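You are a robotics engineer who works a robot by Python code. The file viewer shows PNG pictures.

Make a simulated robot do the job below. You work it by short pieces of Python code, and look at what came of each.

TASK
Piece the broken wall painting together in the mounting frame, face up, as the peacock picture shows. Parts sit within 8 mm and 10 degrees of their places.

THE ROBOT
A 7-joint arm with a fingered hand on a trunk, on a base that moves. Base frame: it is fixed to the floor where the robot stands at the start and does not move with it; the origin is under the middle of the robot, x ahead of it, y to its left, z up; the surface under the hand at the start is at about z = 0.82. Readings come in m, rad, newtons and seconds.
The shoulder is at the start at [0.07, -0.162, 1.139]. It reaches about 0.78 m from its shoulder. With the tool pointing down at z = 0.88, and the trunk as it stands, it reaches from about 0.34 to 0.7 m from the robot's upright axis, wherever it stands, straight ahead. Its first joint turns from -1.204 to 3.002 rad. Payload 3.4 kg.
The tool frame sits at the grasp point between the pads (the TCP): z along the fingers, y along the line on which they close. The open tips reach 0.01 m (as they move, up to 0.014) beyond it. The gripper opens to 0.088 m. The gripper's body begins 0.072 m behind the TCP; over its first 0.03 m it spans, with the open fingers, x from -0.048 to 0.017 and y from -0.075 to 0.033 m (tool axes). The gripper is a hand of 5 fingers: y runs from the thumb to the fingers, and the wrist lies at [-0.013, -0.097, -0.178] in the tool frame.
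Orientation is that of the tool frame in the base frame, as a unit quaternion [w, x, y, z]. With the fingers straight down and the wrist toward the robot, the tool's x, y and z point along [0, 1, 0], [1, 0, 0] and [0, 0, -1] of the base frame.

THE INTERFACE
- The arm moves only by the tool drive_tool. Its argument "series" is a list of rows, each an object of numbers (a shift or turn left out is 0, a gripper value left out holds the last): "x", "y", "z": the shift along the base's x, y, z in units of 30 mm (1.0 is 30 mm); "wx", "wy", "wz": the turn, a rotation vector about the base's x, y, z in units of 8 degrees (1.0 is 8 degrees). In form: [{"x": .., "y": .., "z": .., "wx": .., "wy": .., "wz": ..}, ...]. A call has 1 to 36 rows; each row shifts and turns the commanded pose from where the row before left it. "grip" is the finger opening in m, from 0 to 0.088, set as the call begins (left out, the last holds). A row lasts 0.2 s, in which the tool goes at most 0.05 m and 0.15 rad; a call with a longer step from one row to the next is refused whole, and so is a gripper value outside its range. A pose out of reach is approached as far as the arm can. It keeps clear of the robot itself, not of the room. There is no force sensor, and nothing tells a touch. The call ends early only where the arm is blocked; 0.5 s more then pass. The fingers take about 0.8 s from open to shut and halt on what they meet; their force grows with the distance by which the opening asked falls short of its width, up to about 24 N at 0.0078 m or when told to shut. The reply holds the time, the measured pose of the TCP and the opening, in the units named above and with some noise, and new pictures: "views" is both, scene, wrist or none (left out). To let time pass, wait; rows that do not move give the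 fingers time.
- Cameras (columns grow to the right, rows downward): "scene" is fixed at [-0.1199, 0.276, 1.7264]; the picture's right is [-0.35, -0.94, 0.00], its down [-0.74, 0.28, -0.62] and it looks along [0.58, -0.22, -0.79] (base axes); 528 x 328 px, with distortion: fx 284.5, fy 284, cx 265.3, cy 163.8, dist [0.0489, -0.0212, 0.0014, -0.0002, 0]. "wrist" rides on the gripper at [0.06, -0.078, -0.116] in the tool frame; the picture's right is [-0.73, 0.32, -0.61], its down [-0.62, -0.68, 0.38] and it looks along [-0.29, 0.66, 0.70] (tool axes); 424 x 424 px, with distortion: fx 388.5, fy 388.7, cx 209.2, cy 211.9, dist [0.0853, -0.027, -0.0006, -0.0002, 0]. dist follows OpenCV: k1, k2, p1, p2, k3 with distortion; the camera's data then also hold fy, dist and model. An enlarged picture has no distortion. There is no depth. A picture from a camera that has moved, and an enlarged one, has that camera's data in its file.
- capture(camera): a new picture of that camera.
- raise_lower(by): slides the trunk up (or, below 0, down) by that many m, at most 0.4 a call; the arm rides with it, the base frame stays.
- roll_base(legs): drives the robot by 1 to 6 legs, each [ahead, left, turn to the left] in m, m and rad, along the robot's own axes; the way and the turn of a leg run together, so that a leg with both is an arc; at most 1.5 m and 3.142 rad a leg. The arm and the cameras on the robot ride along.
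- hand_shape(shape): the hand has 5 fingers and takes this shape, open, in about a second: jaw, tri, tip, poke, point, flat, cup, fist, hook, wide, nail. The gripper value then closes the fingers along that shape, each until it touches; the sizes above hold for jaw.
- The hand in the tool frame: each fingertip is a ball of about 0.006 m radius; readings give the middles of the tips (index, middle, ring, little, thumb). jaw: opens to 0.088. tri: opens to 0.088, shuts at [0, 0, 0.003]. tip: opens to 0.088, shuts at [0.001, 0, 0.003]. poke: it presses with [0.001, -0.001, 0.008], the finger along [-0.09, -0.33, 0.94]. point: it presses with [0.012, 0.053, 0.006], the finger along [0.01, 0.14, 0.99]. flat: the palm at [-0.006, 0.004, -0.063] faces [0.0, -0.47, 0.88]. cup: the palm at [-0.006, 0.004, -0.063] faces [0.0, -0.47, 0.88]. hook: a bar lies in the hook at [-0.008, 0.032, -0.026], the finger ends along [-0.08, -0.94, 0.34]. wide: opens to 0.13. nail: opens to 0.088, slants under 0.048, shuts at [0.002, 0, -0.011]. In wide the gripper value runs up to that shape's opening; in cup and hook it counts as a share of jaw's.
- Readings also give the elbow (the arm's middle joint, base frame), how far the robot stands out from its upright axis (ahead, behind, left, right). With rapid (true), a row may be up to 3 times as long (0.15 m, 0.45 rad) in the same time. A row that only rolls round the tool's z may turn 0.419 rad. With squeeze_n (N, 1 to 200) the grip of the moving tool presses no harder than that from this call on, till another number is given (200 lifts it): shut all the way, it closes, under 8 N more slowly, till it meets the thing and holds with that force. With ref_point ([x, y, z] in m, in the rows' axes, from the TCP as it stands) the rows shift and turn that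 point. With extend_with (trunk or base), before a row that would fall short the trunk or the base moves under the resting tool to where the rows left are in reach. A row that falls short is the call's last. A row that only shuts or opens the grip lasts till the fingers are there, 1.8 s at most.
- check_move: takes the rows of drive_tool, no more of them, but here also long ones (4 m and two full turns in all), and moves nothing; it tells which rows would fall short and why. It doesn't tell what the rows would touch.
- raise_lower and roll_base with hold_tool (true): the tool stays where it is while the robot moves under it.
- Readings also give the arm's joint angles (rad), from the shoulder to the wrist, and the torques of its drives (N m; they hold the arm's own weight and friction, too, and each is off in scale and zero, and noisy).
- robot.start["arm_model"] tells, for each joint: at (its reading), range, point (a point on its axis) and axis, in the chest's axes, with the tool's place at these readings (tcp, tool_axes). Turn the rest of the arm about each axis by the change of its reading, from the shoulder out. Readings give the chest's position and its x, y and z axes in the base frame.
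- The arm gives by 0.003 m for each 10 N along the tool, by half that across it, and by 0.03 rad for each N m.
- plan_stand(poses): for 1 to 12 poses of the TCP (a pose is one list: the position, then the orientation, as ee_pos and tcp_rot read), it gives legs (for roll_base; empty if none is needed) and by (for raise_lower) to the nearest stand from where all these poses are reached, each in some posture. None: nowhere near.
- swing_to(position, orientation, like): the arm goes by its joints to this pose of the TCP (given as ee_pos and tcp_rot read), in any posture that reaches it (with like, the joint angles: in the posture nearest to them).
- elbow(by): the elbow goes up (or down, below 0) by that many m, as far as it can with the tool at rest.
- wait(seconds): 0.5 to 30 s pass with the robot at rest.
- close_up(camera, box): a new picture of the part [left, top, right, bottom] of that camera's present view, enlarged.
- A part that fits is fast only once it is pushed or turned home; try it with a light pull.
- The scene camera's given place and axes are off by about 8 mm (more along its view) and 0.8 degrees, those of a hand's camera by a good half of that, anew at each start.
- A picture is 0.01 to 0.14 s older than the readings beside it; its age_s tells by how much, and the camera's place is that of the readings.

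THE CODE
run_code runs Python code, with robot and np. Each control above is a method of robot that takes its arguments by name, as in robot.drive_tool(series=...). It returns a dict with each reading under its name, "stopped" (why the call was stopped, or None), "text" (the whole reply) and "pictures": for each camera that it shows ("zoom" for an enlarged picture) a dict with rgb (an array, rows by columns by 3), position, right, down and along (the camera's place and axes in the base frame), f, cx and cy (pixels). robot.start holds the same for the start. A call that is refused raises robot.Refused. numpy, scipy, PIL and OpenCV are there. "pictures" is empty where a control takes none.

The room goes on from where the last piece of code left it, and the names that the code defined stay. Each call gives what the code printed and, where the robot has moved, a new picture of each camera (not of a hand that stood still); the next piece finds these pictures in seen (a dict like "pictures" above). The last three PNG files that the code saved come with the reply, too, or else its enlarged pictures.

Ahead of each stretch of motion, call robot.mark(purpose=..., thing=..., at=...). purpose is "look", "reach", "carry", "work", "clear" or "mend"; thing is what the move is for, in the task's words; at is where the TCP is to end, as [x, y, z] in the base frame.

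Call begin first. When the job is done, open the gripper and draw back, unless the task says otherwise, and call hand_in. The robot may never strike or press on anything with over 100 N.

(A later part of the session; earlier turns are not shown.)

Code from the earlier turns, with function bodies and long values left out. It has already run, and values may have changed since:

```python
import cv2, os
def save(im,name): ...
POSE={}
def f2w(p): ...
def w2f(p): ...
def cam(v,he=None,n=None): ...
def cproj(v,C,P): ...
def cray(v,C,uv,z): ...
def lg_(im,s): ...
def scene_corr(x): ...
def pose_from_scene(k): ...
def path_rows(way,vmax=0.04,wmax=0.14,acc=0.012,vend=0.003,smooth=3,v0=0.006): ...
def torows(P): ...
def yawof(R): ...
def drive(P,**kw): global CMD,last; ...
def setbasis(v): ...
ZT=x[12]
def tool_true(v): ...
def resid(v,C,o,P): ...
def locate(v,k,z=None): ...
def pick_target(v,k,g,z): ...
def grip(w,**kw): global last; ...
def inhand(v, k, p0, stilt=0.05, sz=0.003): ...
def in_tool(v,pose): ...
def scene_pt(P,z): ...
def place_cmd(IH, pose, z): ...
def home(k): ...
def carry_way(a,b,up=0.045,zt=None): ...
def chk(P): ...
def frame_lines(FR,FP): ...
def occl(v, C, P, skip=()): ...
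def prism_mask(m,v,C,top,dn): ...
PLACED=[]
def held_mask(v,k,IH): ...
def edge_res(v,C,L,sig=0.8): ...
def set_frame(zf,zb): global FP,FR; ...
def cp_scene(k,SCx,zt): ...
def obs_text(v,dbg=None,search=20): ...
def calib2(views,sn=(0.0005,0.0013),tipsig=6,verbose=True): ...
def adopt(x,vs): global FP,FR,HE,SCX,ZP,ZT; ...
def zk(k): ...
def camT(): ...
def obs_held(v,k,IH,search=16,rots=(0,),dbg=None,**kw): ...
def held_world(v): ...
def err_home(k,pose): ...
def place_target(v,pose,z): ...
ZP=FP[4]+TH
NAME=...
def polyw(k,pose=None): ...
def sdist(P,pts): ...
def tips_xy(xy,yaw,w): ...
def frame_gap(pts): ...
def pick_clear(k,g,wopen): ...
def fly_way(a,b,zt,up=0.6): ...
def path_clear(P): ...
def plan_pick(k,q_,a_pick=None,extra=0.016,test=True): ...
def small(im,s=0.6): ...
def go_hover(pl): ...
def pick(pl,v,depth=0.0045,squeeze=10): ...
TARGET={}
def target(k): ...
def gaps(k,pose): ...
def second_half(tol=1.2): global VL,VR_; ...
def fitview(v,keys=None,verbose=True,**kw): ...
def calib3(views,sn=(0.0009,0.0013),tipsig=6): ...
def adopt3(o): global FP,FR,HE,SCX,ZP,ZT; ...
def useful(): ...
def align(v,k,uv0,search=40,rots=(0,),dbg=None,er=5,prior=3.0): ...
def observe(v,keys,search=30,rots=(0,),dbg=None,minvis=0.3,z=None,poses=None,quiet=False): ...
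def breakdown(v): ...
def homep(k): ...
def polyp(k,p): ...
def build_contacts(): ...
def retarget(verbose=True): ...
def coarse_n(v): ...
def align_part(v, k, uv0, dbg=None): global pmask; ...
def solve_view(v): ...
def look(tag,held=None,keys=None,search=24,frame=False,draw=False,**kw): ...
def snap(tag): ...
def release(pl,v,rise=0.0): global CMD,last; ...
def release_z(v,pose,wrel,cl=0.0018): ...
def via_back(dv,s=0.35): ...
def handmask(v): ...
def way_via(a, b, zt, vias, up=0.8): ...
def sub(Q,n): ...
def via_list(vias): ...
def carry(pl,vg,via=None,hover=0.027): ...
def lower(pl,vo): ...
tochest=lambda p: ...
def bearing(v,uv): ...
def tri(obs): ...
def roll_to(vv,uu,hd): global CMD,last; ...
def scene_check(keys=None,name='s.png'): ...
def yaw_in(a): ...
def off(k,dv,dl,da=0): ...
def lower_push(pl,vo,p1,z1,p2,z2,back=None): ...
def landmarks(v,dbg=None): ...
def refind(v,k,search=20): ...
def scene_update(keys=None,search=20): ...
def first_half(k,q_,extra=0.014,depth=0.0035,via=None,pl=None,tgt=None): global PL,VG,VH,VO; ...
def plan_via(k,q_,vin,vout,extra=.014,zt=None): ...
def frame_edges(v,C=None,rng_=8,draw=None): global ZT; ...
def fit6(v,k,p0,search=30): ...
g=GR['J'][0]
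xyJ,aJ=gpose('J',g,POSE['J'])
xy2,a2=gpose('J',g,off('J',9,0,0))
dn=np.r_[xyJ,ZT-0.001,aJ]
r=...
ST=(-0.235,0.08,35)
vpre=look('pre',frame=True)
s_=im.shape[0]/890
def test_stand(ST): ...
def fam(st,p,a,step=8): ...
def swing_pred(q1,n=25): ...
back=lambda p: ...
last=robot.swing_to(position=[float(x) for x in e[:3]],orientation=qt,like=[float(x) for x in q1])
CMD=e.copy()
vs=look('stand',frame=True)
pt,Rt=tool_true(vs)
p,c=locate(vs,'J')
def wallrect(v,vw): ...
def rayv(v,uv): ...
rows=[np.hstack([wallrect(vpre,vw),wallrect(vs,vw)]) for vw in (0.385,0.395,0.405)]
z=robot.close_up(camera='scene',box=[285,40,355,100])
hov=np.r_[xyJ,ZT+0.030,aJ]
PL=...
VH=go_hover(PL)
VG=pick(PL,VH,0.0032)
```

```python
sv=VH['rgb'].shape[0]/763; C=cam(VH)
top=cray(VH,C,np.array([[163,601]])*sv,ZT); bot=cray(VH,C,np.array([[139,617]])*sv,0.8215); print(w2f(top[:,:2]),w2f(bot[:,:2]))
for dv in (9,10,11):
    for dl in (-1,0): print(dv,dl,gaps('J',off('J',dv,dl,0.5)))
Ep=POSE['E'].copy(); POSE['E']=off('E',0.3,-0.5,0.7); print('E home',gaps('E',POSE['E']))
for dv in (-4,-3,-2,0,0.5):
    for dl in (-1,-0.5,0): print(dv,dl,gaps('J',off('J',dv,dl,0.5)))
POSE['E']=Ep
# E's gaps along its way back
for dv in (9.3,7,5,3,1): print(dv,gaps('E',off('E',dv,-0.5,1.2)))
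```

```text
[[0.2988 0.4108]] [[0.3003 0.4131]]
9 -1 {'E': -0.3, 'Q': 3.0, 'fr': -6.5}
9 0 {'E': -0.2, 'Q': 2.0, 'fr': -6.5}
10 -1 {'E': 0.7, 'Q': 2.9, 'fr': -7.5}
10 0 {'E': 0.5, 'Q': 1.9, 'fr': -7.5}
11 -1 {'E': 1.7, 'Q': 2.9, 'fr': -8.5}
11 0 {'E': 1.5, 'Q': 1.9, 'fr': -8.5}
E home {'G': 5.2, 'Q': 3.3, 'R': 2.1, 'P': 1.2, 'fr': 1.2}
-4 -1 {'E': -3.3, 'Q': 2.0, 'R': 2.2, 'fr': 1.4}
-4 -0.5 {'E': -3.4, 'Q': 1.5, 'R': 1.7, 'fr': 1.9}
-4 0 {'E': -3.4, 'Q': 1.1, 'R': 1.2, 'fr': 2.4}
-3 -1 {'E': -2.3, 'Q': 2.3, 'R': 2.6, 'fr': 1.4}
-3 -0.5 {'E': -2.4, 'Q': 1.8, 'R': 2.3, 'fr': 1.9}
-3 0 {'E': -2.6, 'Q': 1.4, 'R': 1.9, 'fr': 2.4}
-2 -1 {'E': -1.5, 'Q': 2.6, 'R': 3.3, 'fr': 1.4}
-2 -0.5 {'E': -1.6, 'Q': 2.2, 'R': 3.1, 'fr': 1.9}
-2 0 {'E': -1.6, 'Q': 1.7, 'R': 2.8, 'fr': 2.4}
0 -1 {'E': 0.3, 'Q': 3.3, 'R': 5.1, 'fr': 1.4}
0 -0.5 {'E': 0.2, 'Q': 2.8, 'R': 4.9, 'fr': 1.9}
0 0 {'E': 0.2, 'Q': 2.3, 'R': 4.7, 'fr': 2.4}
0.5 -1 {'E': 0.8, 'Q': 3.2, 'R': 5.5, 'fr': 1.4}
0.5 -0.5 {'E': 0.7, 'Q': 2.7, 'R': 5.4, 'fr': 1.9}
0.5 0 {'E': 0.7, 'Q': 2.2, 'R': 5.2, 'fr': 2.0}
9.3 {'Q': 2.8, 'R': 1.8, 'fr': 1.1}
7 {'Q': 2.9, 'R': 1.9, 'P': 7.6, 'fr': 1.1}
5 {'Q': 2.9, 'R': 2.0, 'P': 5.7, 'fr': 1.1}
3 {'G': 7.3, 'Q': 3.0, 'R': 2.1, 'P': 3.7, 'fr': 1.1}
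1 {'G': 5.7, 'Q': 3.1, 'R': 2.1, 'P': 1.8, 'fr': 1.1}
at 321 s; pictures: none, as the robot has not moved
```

```python
TARGET['J']=off('J',11,-0.5,0.7)
VO=carry(PL,VG,via_list([(0.1,.295,.415),(0.6,.14,.25)]))
print('E',err_home('E',locate(VO,'E',ZP)[0]) if 'E' in VO['obs'] else None)
save(small(VO['draw'],.7),'v.png')
```

```text
wall,board [0.003 0.077]
t 325.6 rows 16 stop None ee-cmd mm [ 1.7 -0.7  0.6] dyaw -0.58 tilt [-0.03  0.16] grip 0.0422 q [-0.353, 0.33, -0.552, 2.126, -0.435, -1.251, 0.951] h 1.3534
held J 0.67 1.8 0.6 in hand t [-2.13 -1.29 -0.18] change mm [ 0.1  -0.48  0.09] deg [-0.21  0.44 -1.03] sd [0.24 0.29 0.43] [0.45 0.48 0.33] cost 5.8
J_over97 coarse [ 0.  -1.   0.5] J:0.67/0.60 Q:0.58/0.92 R:0.41/0.16 E:0.43/0.47
J_over97 n [-0.55 -0.78  1.21 -0.05 -0.52  0.17] sd [0.18 0.16 0.27] cost 32.5/41 ['top_out'] []
held now vs home [10.21 -1.39  1.25] z above seat 28.3 tilt [-0.4 -0.9]
E [ 9.46 -0.04  1.  ]
at 326 s; pictures: scene, wrist, v.png
```

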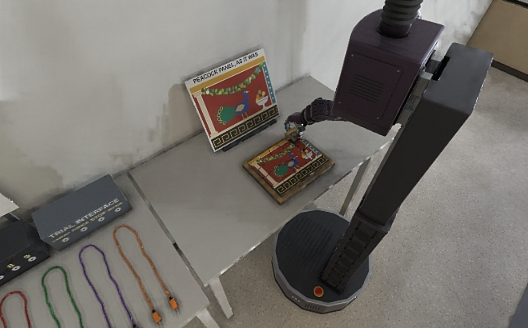

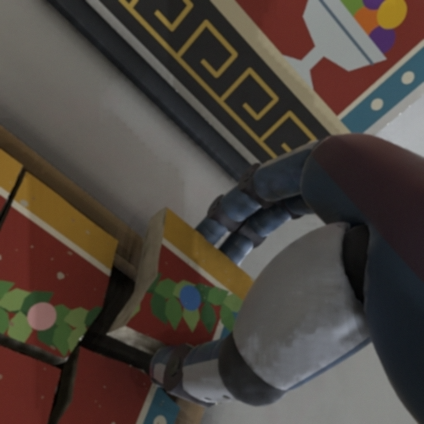

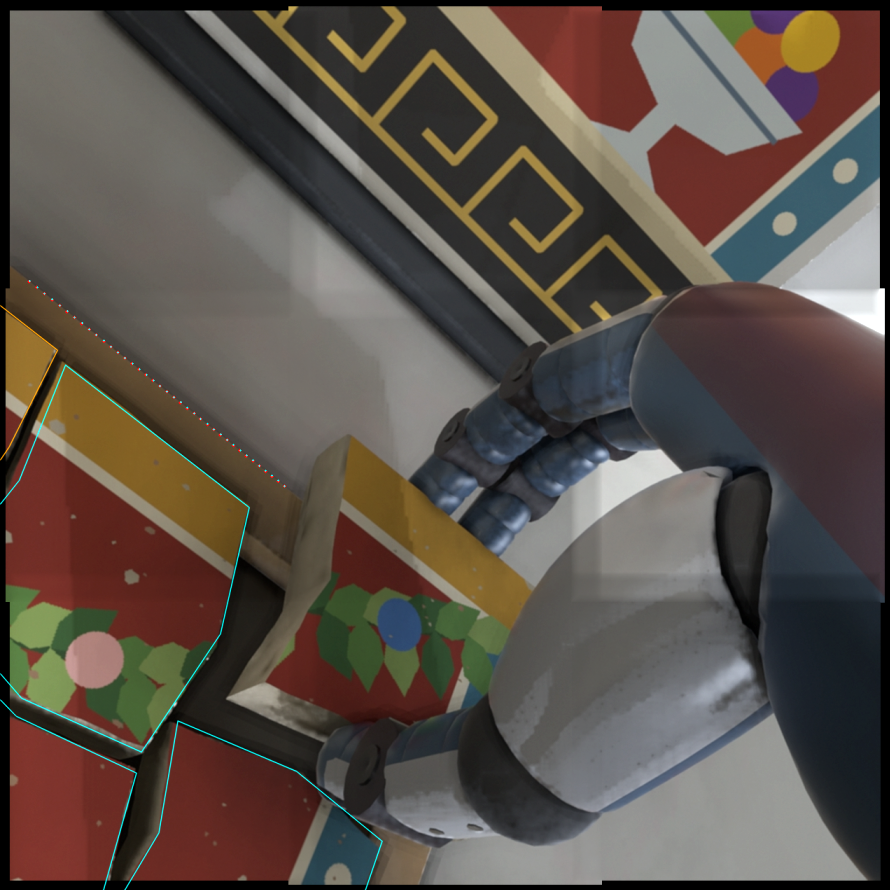

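```python
z1=ZP+0.015; p1=off('J',11,-0.5,0.7); p2=off('J',-2.3,-0.5,0.7)
t1=place_target(VO,p1,z1); t2=place_target(VO,p2,z1); mid=np.r_[t1[:2],CMD[2]-0.004,t1[3]]
P=path_rows([CMD,mid,t1],acc=0.003,v0=0.004,vend=0.002,vmax=0.02,smooth=1); n=int(np.ceil(np.linalg.norm((t2-t1)[:3])/0.0017)); P=np.vstack([P,np.linspace(t1,t2,n+1)[1:]])
print(chk(P))
robot.mark(purpose='mend',thing=NAME['E'],at=P[-1][:3].tolist()); drive(P); assert last['stopped'] is None
POSE['E']=off('E',0,-0.5,0.7)
VL=look('J_push',held=VO['held'],search=12,sz=0.0005,stilt=0.015); place_target(VL,p2,z1)
pE=fit6(VL,'E',POSE['E']); fit6(VL,'Q',POSE['Q']); fit6(VL,'R',POSE['R'])
LOOSE={'E','P'}; scene_update(keys=['E','P','I','R','Q','G'],search=30)
save(small(VL['draw'],.7),'v.png')
```

```text
held now vs home [10.21 -1.39  1.25] z above seat 28.3 tilt [-0.4 -0.9]
held now vs home [10.21 -1.39  1.25] z above seat 28.3 tilt [-0.4 -0.9]
None
t 328.4 rows 12 stop None ee-cmd mm [ 1.4 -0.7  0.3] dyaw -0.28 tilt [0.01 0.41] grip 0.0422 q [-0.384, 0.311, -0.56, 2.084, -0.485, -1.203, 0.988] h 1.3534
held J 0.68 2.1 0.59 in hand t [-2.11 -1.24 -0.09] change mm [0.02 0.06 0.09] deg [ 0.07 -0.48  0.54] sd [0.23 0.28 0.41] [0.4  0.39 0.27] cost 0.5
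J_push98 coarse [ 1.  -0.5  0. ] J:0.68/0.59 B:0.42/0.28 Q:0.61/0.97 R:0.45/0.44 E:0.51/0.42
  dropped R 24
J_push98 n [ 0.59 -0.21  0.51 -0.29  0.06  0.73] sd [0.19 0.15 0.23] cost 6.4/41 ['top_out'] []
held now vs home [-1.08 -0.29  0.34] z above seat 14.1 tilt [-0.4 -0.5]
E flat [-0.2  -0.27  0.65] c 5.8 res 0.52 | 6dof [ 1.26 -2.54 -0.29] tilt [-6.17  0.49] dz -4.9 c 0.1
Q flat [ 0.59 -0.1   0.24] c 3.3 res 0.61 | 6dof [ 0.43 -0.06  0.3 ] tilt [0.11 0.13] dz 0.3 c 3.0
R flat [-0.77 -0.17 -0.56] c 25.5 res 0.46 | 6dof [-0.3  -1.55  2.33] tilt [ 8.75 11.37] dz -0.3 c 0.9
E[-1.0, 0.1, 0.7] d1.2 r0.62 c59 t3.1 ?? | P[0.8, -0.4, -1.1] d0.2 r0.48 c1 t0.1 | I[-1.1, 1.4, 0.2] d0.2 r0.59 c3 t0.2
R[-0.8, -0.2, -0.6] d0.1 r0.39 c9 t0.5 | Q[0.4, 0.0, 0.3] d0.1 r0.63 c6 t0.7 | G[-1.0, -0.1, 0.2] d0.2 r0.37 c4 t0.2
at 328 s; pictures: scene, wrist, s.png, v.png
```

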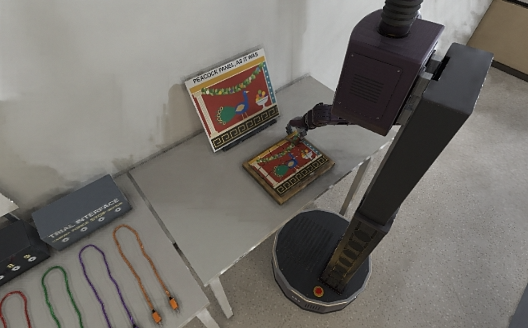

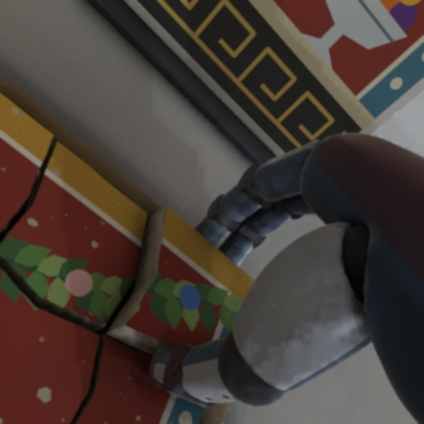

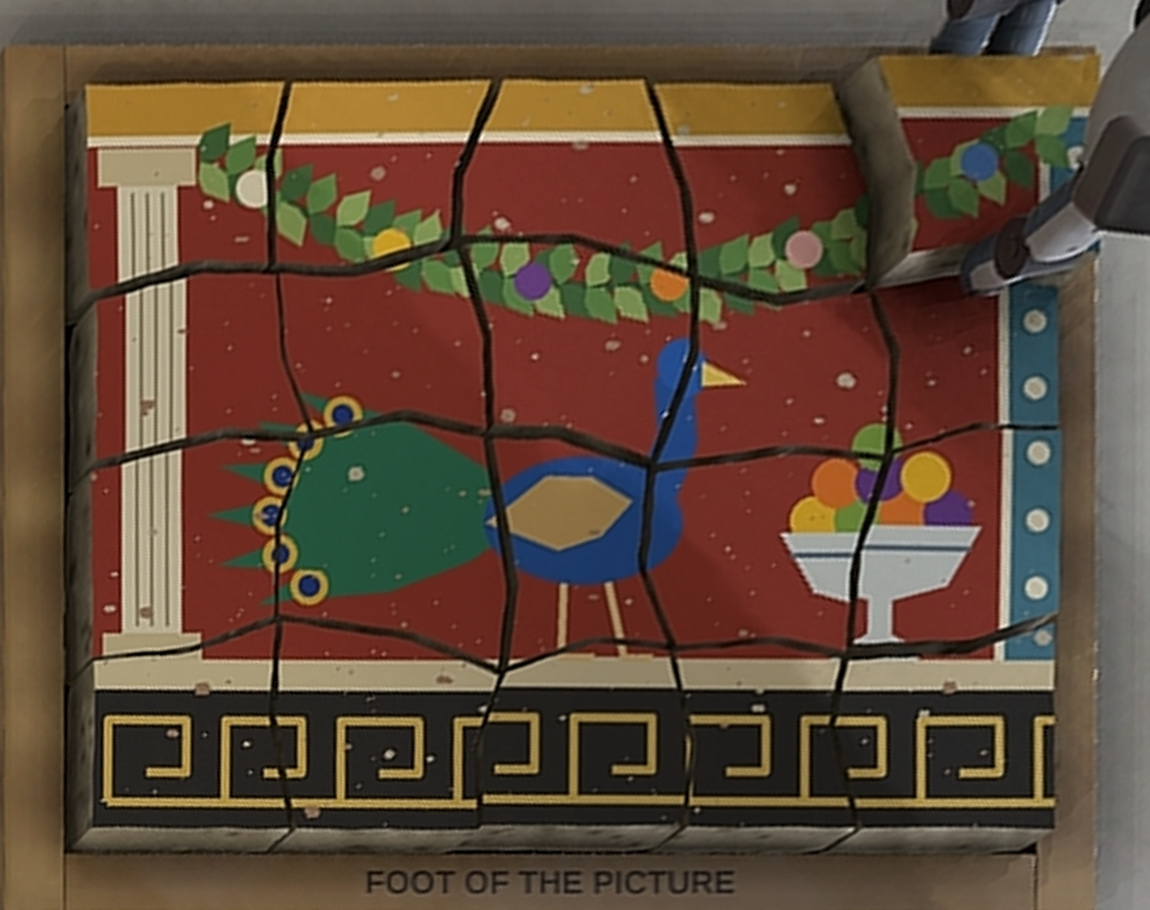

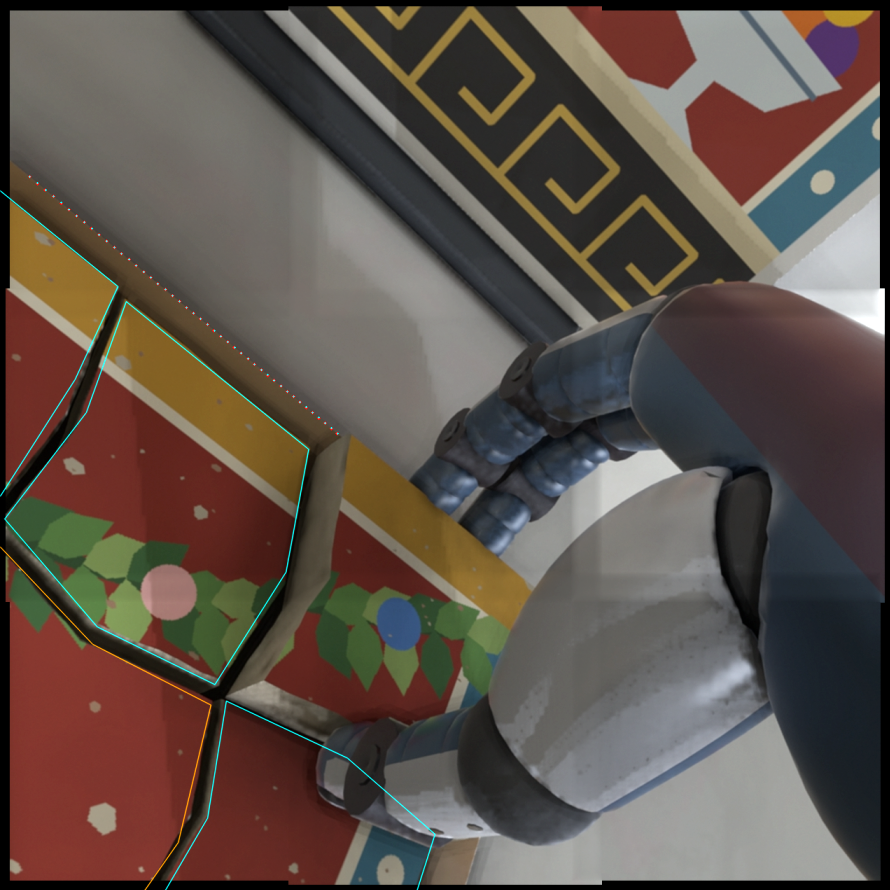

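```python
POSE['E']=off('E',-0.4,-0.1,0.7); TARGET['J']=off('J',0.6,-0.3,0.4); print(gaps('J',TARGET['J']))
PL['wrel']=float(max(VL['rd']['grip_width']+0.008,g['w']+0.004)); z,why=release_z(VL,TARGET['J'],PL['wrel']); z=max(z,ZP+0.012); PL['z']=z; print((z-ZP)*1e3,why)
t=place_target(VL,TARGET['J'],z); print((t-CMD)*1e3)
robot.mark(purpose='carry',thing=NAME['J'],at=t[:3].tolist())
drive(np.array([CMD,np.r_[CMD[:2]*.3+t[:2]*.7,CMD[2],t[3]],t])); assert last['stopped'] is None
VL2=look('J_low',held=VL['held'],search=12,sz=0.0005,stilt=0.015); place_target(VL2,TARGET['J'],z); hp,hz,tl=held_world(VL2); gp=gaps('J',hp); print(gp)
if min(gp.values())>0.7 and abs(tl).max()<3:
    VR_=release(PL,VL2); save(small(VR_['draw'],.7),'v.png')
else: print('NOT RELEASED'); save(small(VL2['draw'],.7),'v.png')
```

```text
{'E': 1.5, 'Q': 2.5, 'R': 5.5, 'fr': 1.9}
12.00000000000001 E
held now vs home [-1.08 -0.29  0.34] z above seat 14.1 tilt [-0.4 -0.5]
[ 1.5874  0.5412 -2.1042  0.9656]
t 329.2 rows 2 stop None ee-cmd mm [ 0.7 -0.5  0.3] dyaw -0.33 tilt [0.01 0.41] grip 0.0422 q [-0.38, 0.309, -0.56, 2.073, -0.482, -1.197, 0.988] h 1.3534
held J 0.72 2.1 0.6 in hand t [-1.82 -1.28  0.14] change mm [ 0.29 -0.05  0.22] deg [-0.02  0.03  0.92] sd [0.23 0.28 0.42] [0.41 0.42 0.29] cost 0.9
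J_low99 coarse [ 1.   0.  -0.5] J:0.72/0.60 B:0.42/0.28 Q:0.64/0.95 R:0.43/0.44
J_low99 n [ 0.34 -0.02  0.52  0.15 -0.07 -0.07] sd [0.18 0.15 0.25] cost 6.1/41 ['top_out'] []
held now vs home [ 0.17  0.41 -0.53] z above seat 11.8 tilt [-0.5 -0.5]
{'E': 0.6, 'Q': 1.4, 'R': 5.3, 'fr': 2.0}
NOT RELEASED
at 329 s; pictures: scene, wrist, v.png
```

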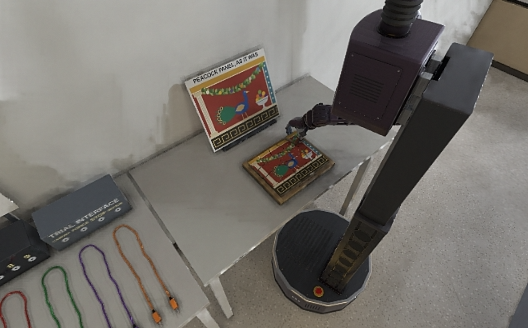

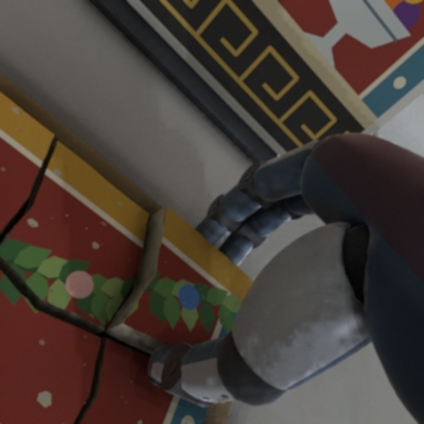

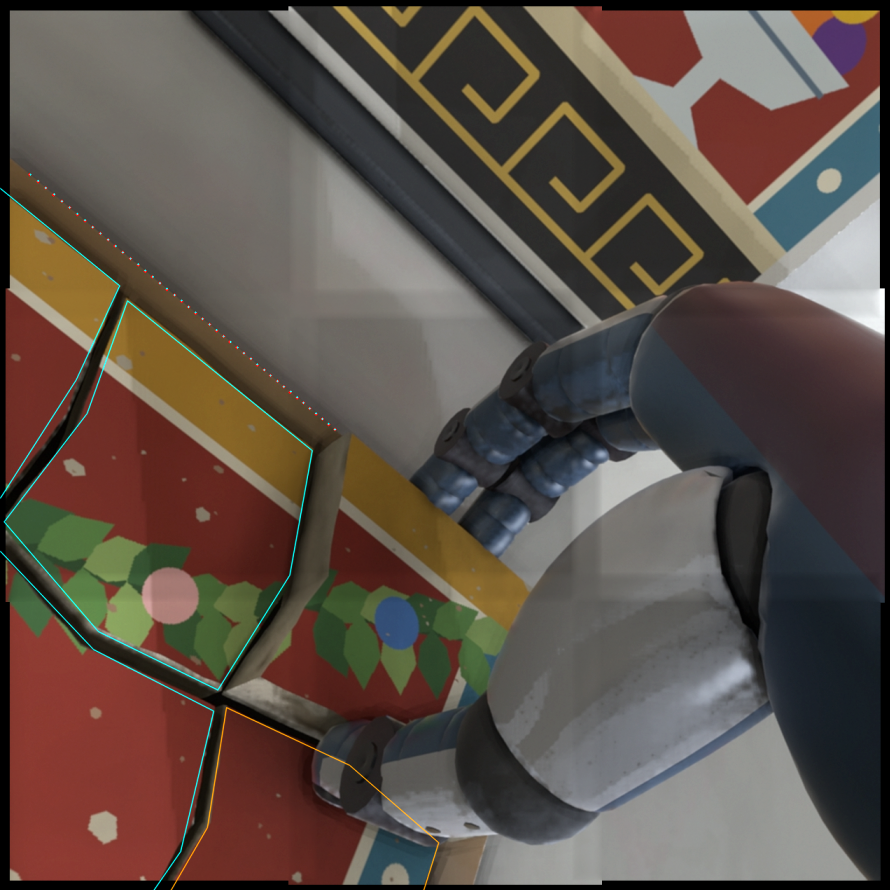

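```python
VR_=release(PL,VL2); save(small(VR_['draw'],.7),'v.png')
```

```text
t 330.4 stop None ee-cmd [ 0.9 -0.6  0.5] grip 0.0502 [[0.0073, 0.0306, 0.0034], [-0.0071, 0.0313, 0.0035], [0.0008, -0.0326, 0.0024]]
held J 0.63 1.5 0.73 in hand t [-2.63 -1.33 12.4 ] change mm [-0.81 -0.04  0.48] deg [-0.17 -0.1  -2.81] sd [0.37 0.44 0.75] [0.56 0.42 0.25] cost 3.0
J_rel100 coarse [ 1.  -0.5  0.5] J:0.63/0.73 B:0.42/0.26 Q:0.57/0.89 R:0.38/0.42
J_rel100 n [ 0.59 -0.14  0.63  0.44  0.1  -0.37] sd [0.18 0.15 0.24] cost 6.5/41 ['top_out'] []
RESTS J err [ 0.26 -0.43  2.1 ] z -0.3 tilt [-0.2 -0.4] cost 3.4 gaps {'E': 2.1, 'Q': 2.4, 'R': 4.9, 'fr': 1.3}
at 330 s; pictures: scene, wrist, v.png
```

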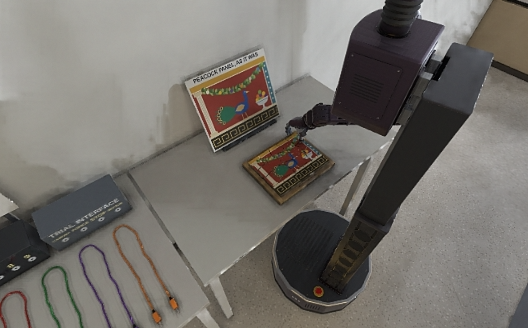

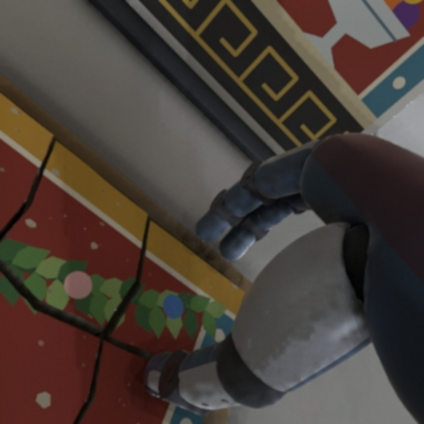

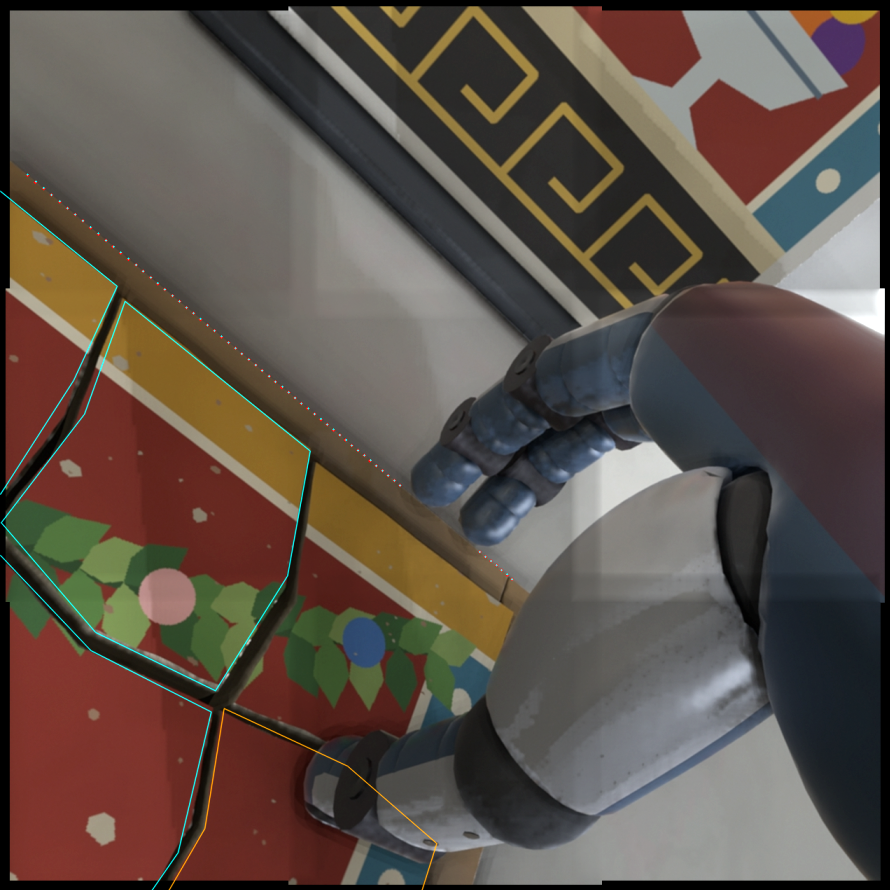

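```python
end=np.r_[f2w([0.07,-0.28]),0.98,CMD[3]]
P=path_rows([CMD,CMD+[0,0,0.05,0],np.r_[CMD[:2]*.7+end[:2]*.3,0.95,CMD[3]],end],v0=0.008); r=chk(P); print(len(P),path_clear(P),r); assert r is None
robot.mark(purpose='clear',thing='wall painting',at=end[:3].tolist())
drive(P,grip=0.088)
LOOSE=set(PLACED); scene_update(search=24); print(len(PLACED),sorted(PLACED))
z=robot.close_up(camera='scene',box=[175,40,345,210]); save(z['pictures']['zoom']['rgb'],'w.png')
```

```text
12 [0.255 0.112] row 7, 8 (row 7: joint 4 at its end (1 is at the shoulder); short by 0.018 m and 0.0 rad; the last pose is in reach with the trunk moved by 0.05 m; with extend_with the robot looks for a place from which the rows are in reach)
Traceback (most recent call last):
  File "code115", line 2, in <module>
    P=path_rows([CMD,CMD+[0,0,0.05,0],np.r_[CMD[:2]*.7+end[:2]*.3,0.95,CMD[3]],end],v0=0.008); r=chk(P); print(len(P),path_clear(P),r); assert r is None
                                                                                                                                               ^^^^^^^^^
AssertionError
at 330 s; pictures: scene, wrist
```

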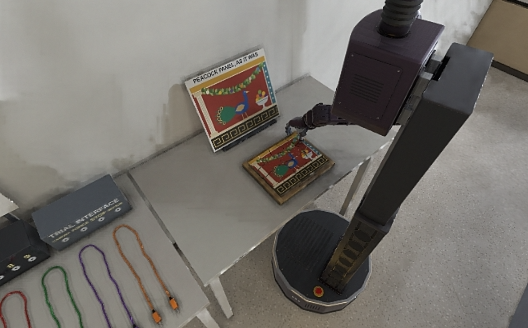

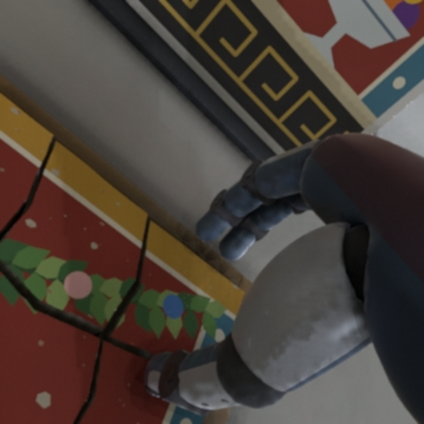

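```python
end=np.r_[f2w([0.14,-0.32]),0.95,CMD[3]]
P=path_rows([CMD,CMD+[0,0,0.045,0],np.r_[CMD[:2]*.7+end[:2]*.3,0.93,CMD[3]],end],v0=0.008); r=chk(P); print(len(P),path_clear(P),r); assert r is None and path_clear(P).min()>0.05
robot.mark(purpose='clear',thing='wall painting',at=end[:3].tolist())
drive(P,grip=0.088)
LOOSE=set(PLACED); scene_update(search=24); print(len(PLACED),sorted(PLACED))
z=robot.close_up(camera='scene',box=[175,40,345,210]); save(z['pictures']['zoom']['rgb'],'w.png')
```

```text
12 [0.189 0.112] None
t 333.0 rows 11 stop None ee-cmd mm [ 1.3 -1.6 -0.9] dyaw -0.33 tilt [0.01 0.41] grip 0.082 q [-0.731, 0.759, 0.229, 2.239, 0.309, -0.956, 0.709] h 1.3529
F[-0.9, 0.6, 0.3] d0.0 r0.25 c3 t0.3 | H[-0.6, 0.2, 0.5] d0.1 r0.35 c1 t0.2 | G[-1.0, -0.1, 0.3] d0.1 r0.29 c3 t0.1
I[-1.1, 1.4, 0.2] d0.1 r0.58 c3 t0.3 | E[-1.1, 0.2, -0.2] d0.8 r0.29 c2 t0.4 | C[-0.2, 0.3, -0.5] d0.0 r0.44 c3 t0.1
D[1.0, 1.0, 0.6] d0.0 r0.34 c1 t0.2 | B[1.4, 0.2, -0.1] d0.1 r0.24 c1 t0.1 | A[-0.2, -0.2, 0.4] d0.1 r0.25 c2 t0.4
S[-0.8, -1.4, -0.0] d0.0 r0.34 c1 t0.3 | M[-0.9, -0.5, -0.7] d0.0 r0.55 c0 t0.1 | T[-1.5, -0.4, 0.3] d0.0 r0.39 c1 t0.2
N[-0.8, 1.1, -0.4] d0.0 r0.62 c1 t0.1 | O[-1.2, -0.0, -0.0] d0.0 r0.62 c0 t0.1 | K[0.4, 0.8, 0.7] d0.0 r0.52 c4 t0.4
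Q[0.3, 0.2, 0.2] d0.3 r0.31 c1 t0.1 | R[-0.8, -0.2, -0.5] d0.0 r0.26 c2 t0.2 | L[1.2, -0.4, -0.1] d0.1 r0.29 c1 t0.2
P[-0.1, -0.4, -1.3] d1.1 r0.47 c0 t0.1 | J[0.0, -0.2, 2.0] d0.3 r0.39 c5 t0.2
20 ['A', 'B', 'C', 'D', 'E', 'F', 'G', 'H', 'I', 'J', 'K', 'L', 'M', 'N', 'O', 'P', 'Q', 'R', 'S', 'T']
at 335 s; pictures: scene, wrist, s.png, w.png
```

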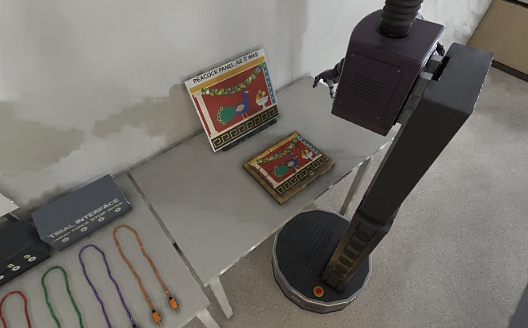

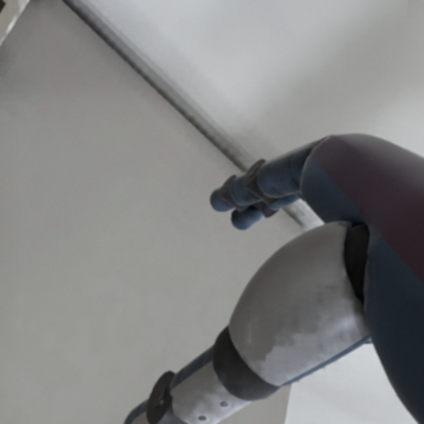

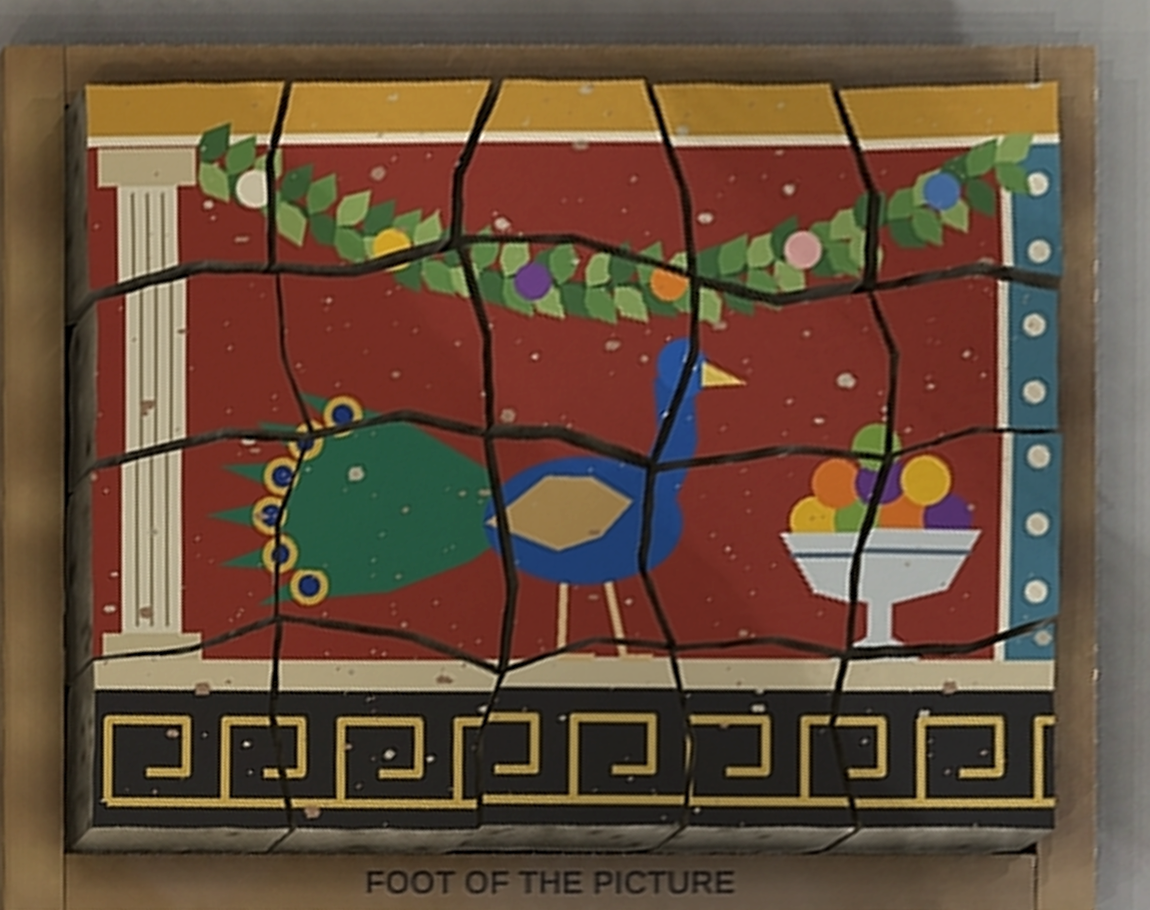

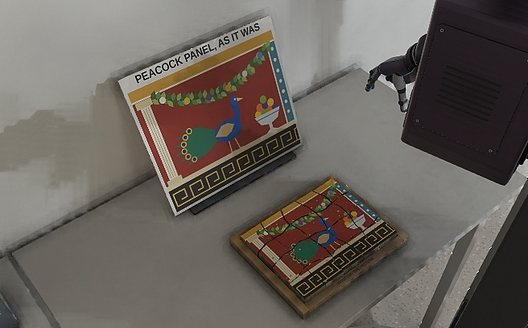

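Request:
hand_in()

```text
Handed in.
```

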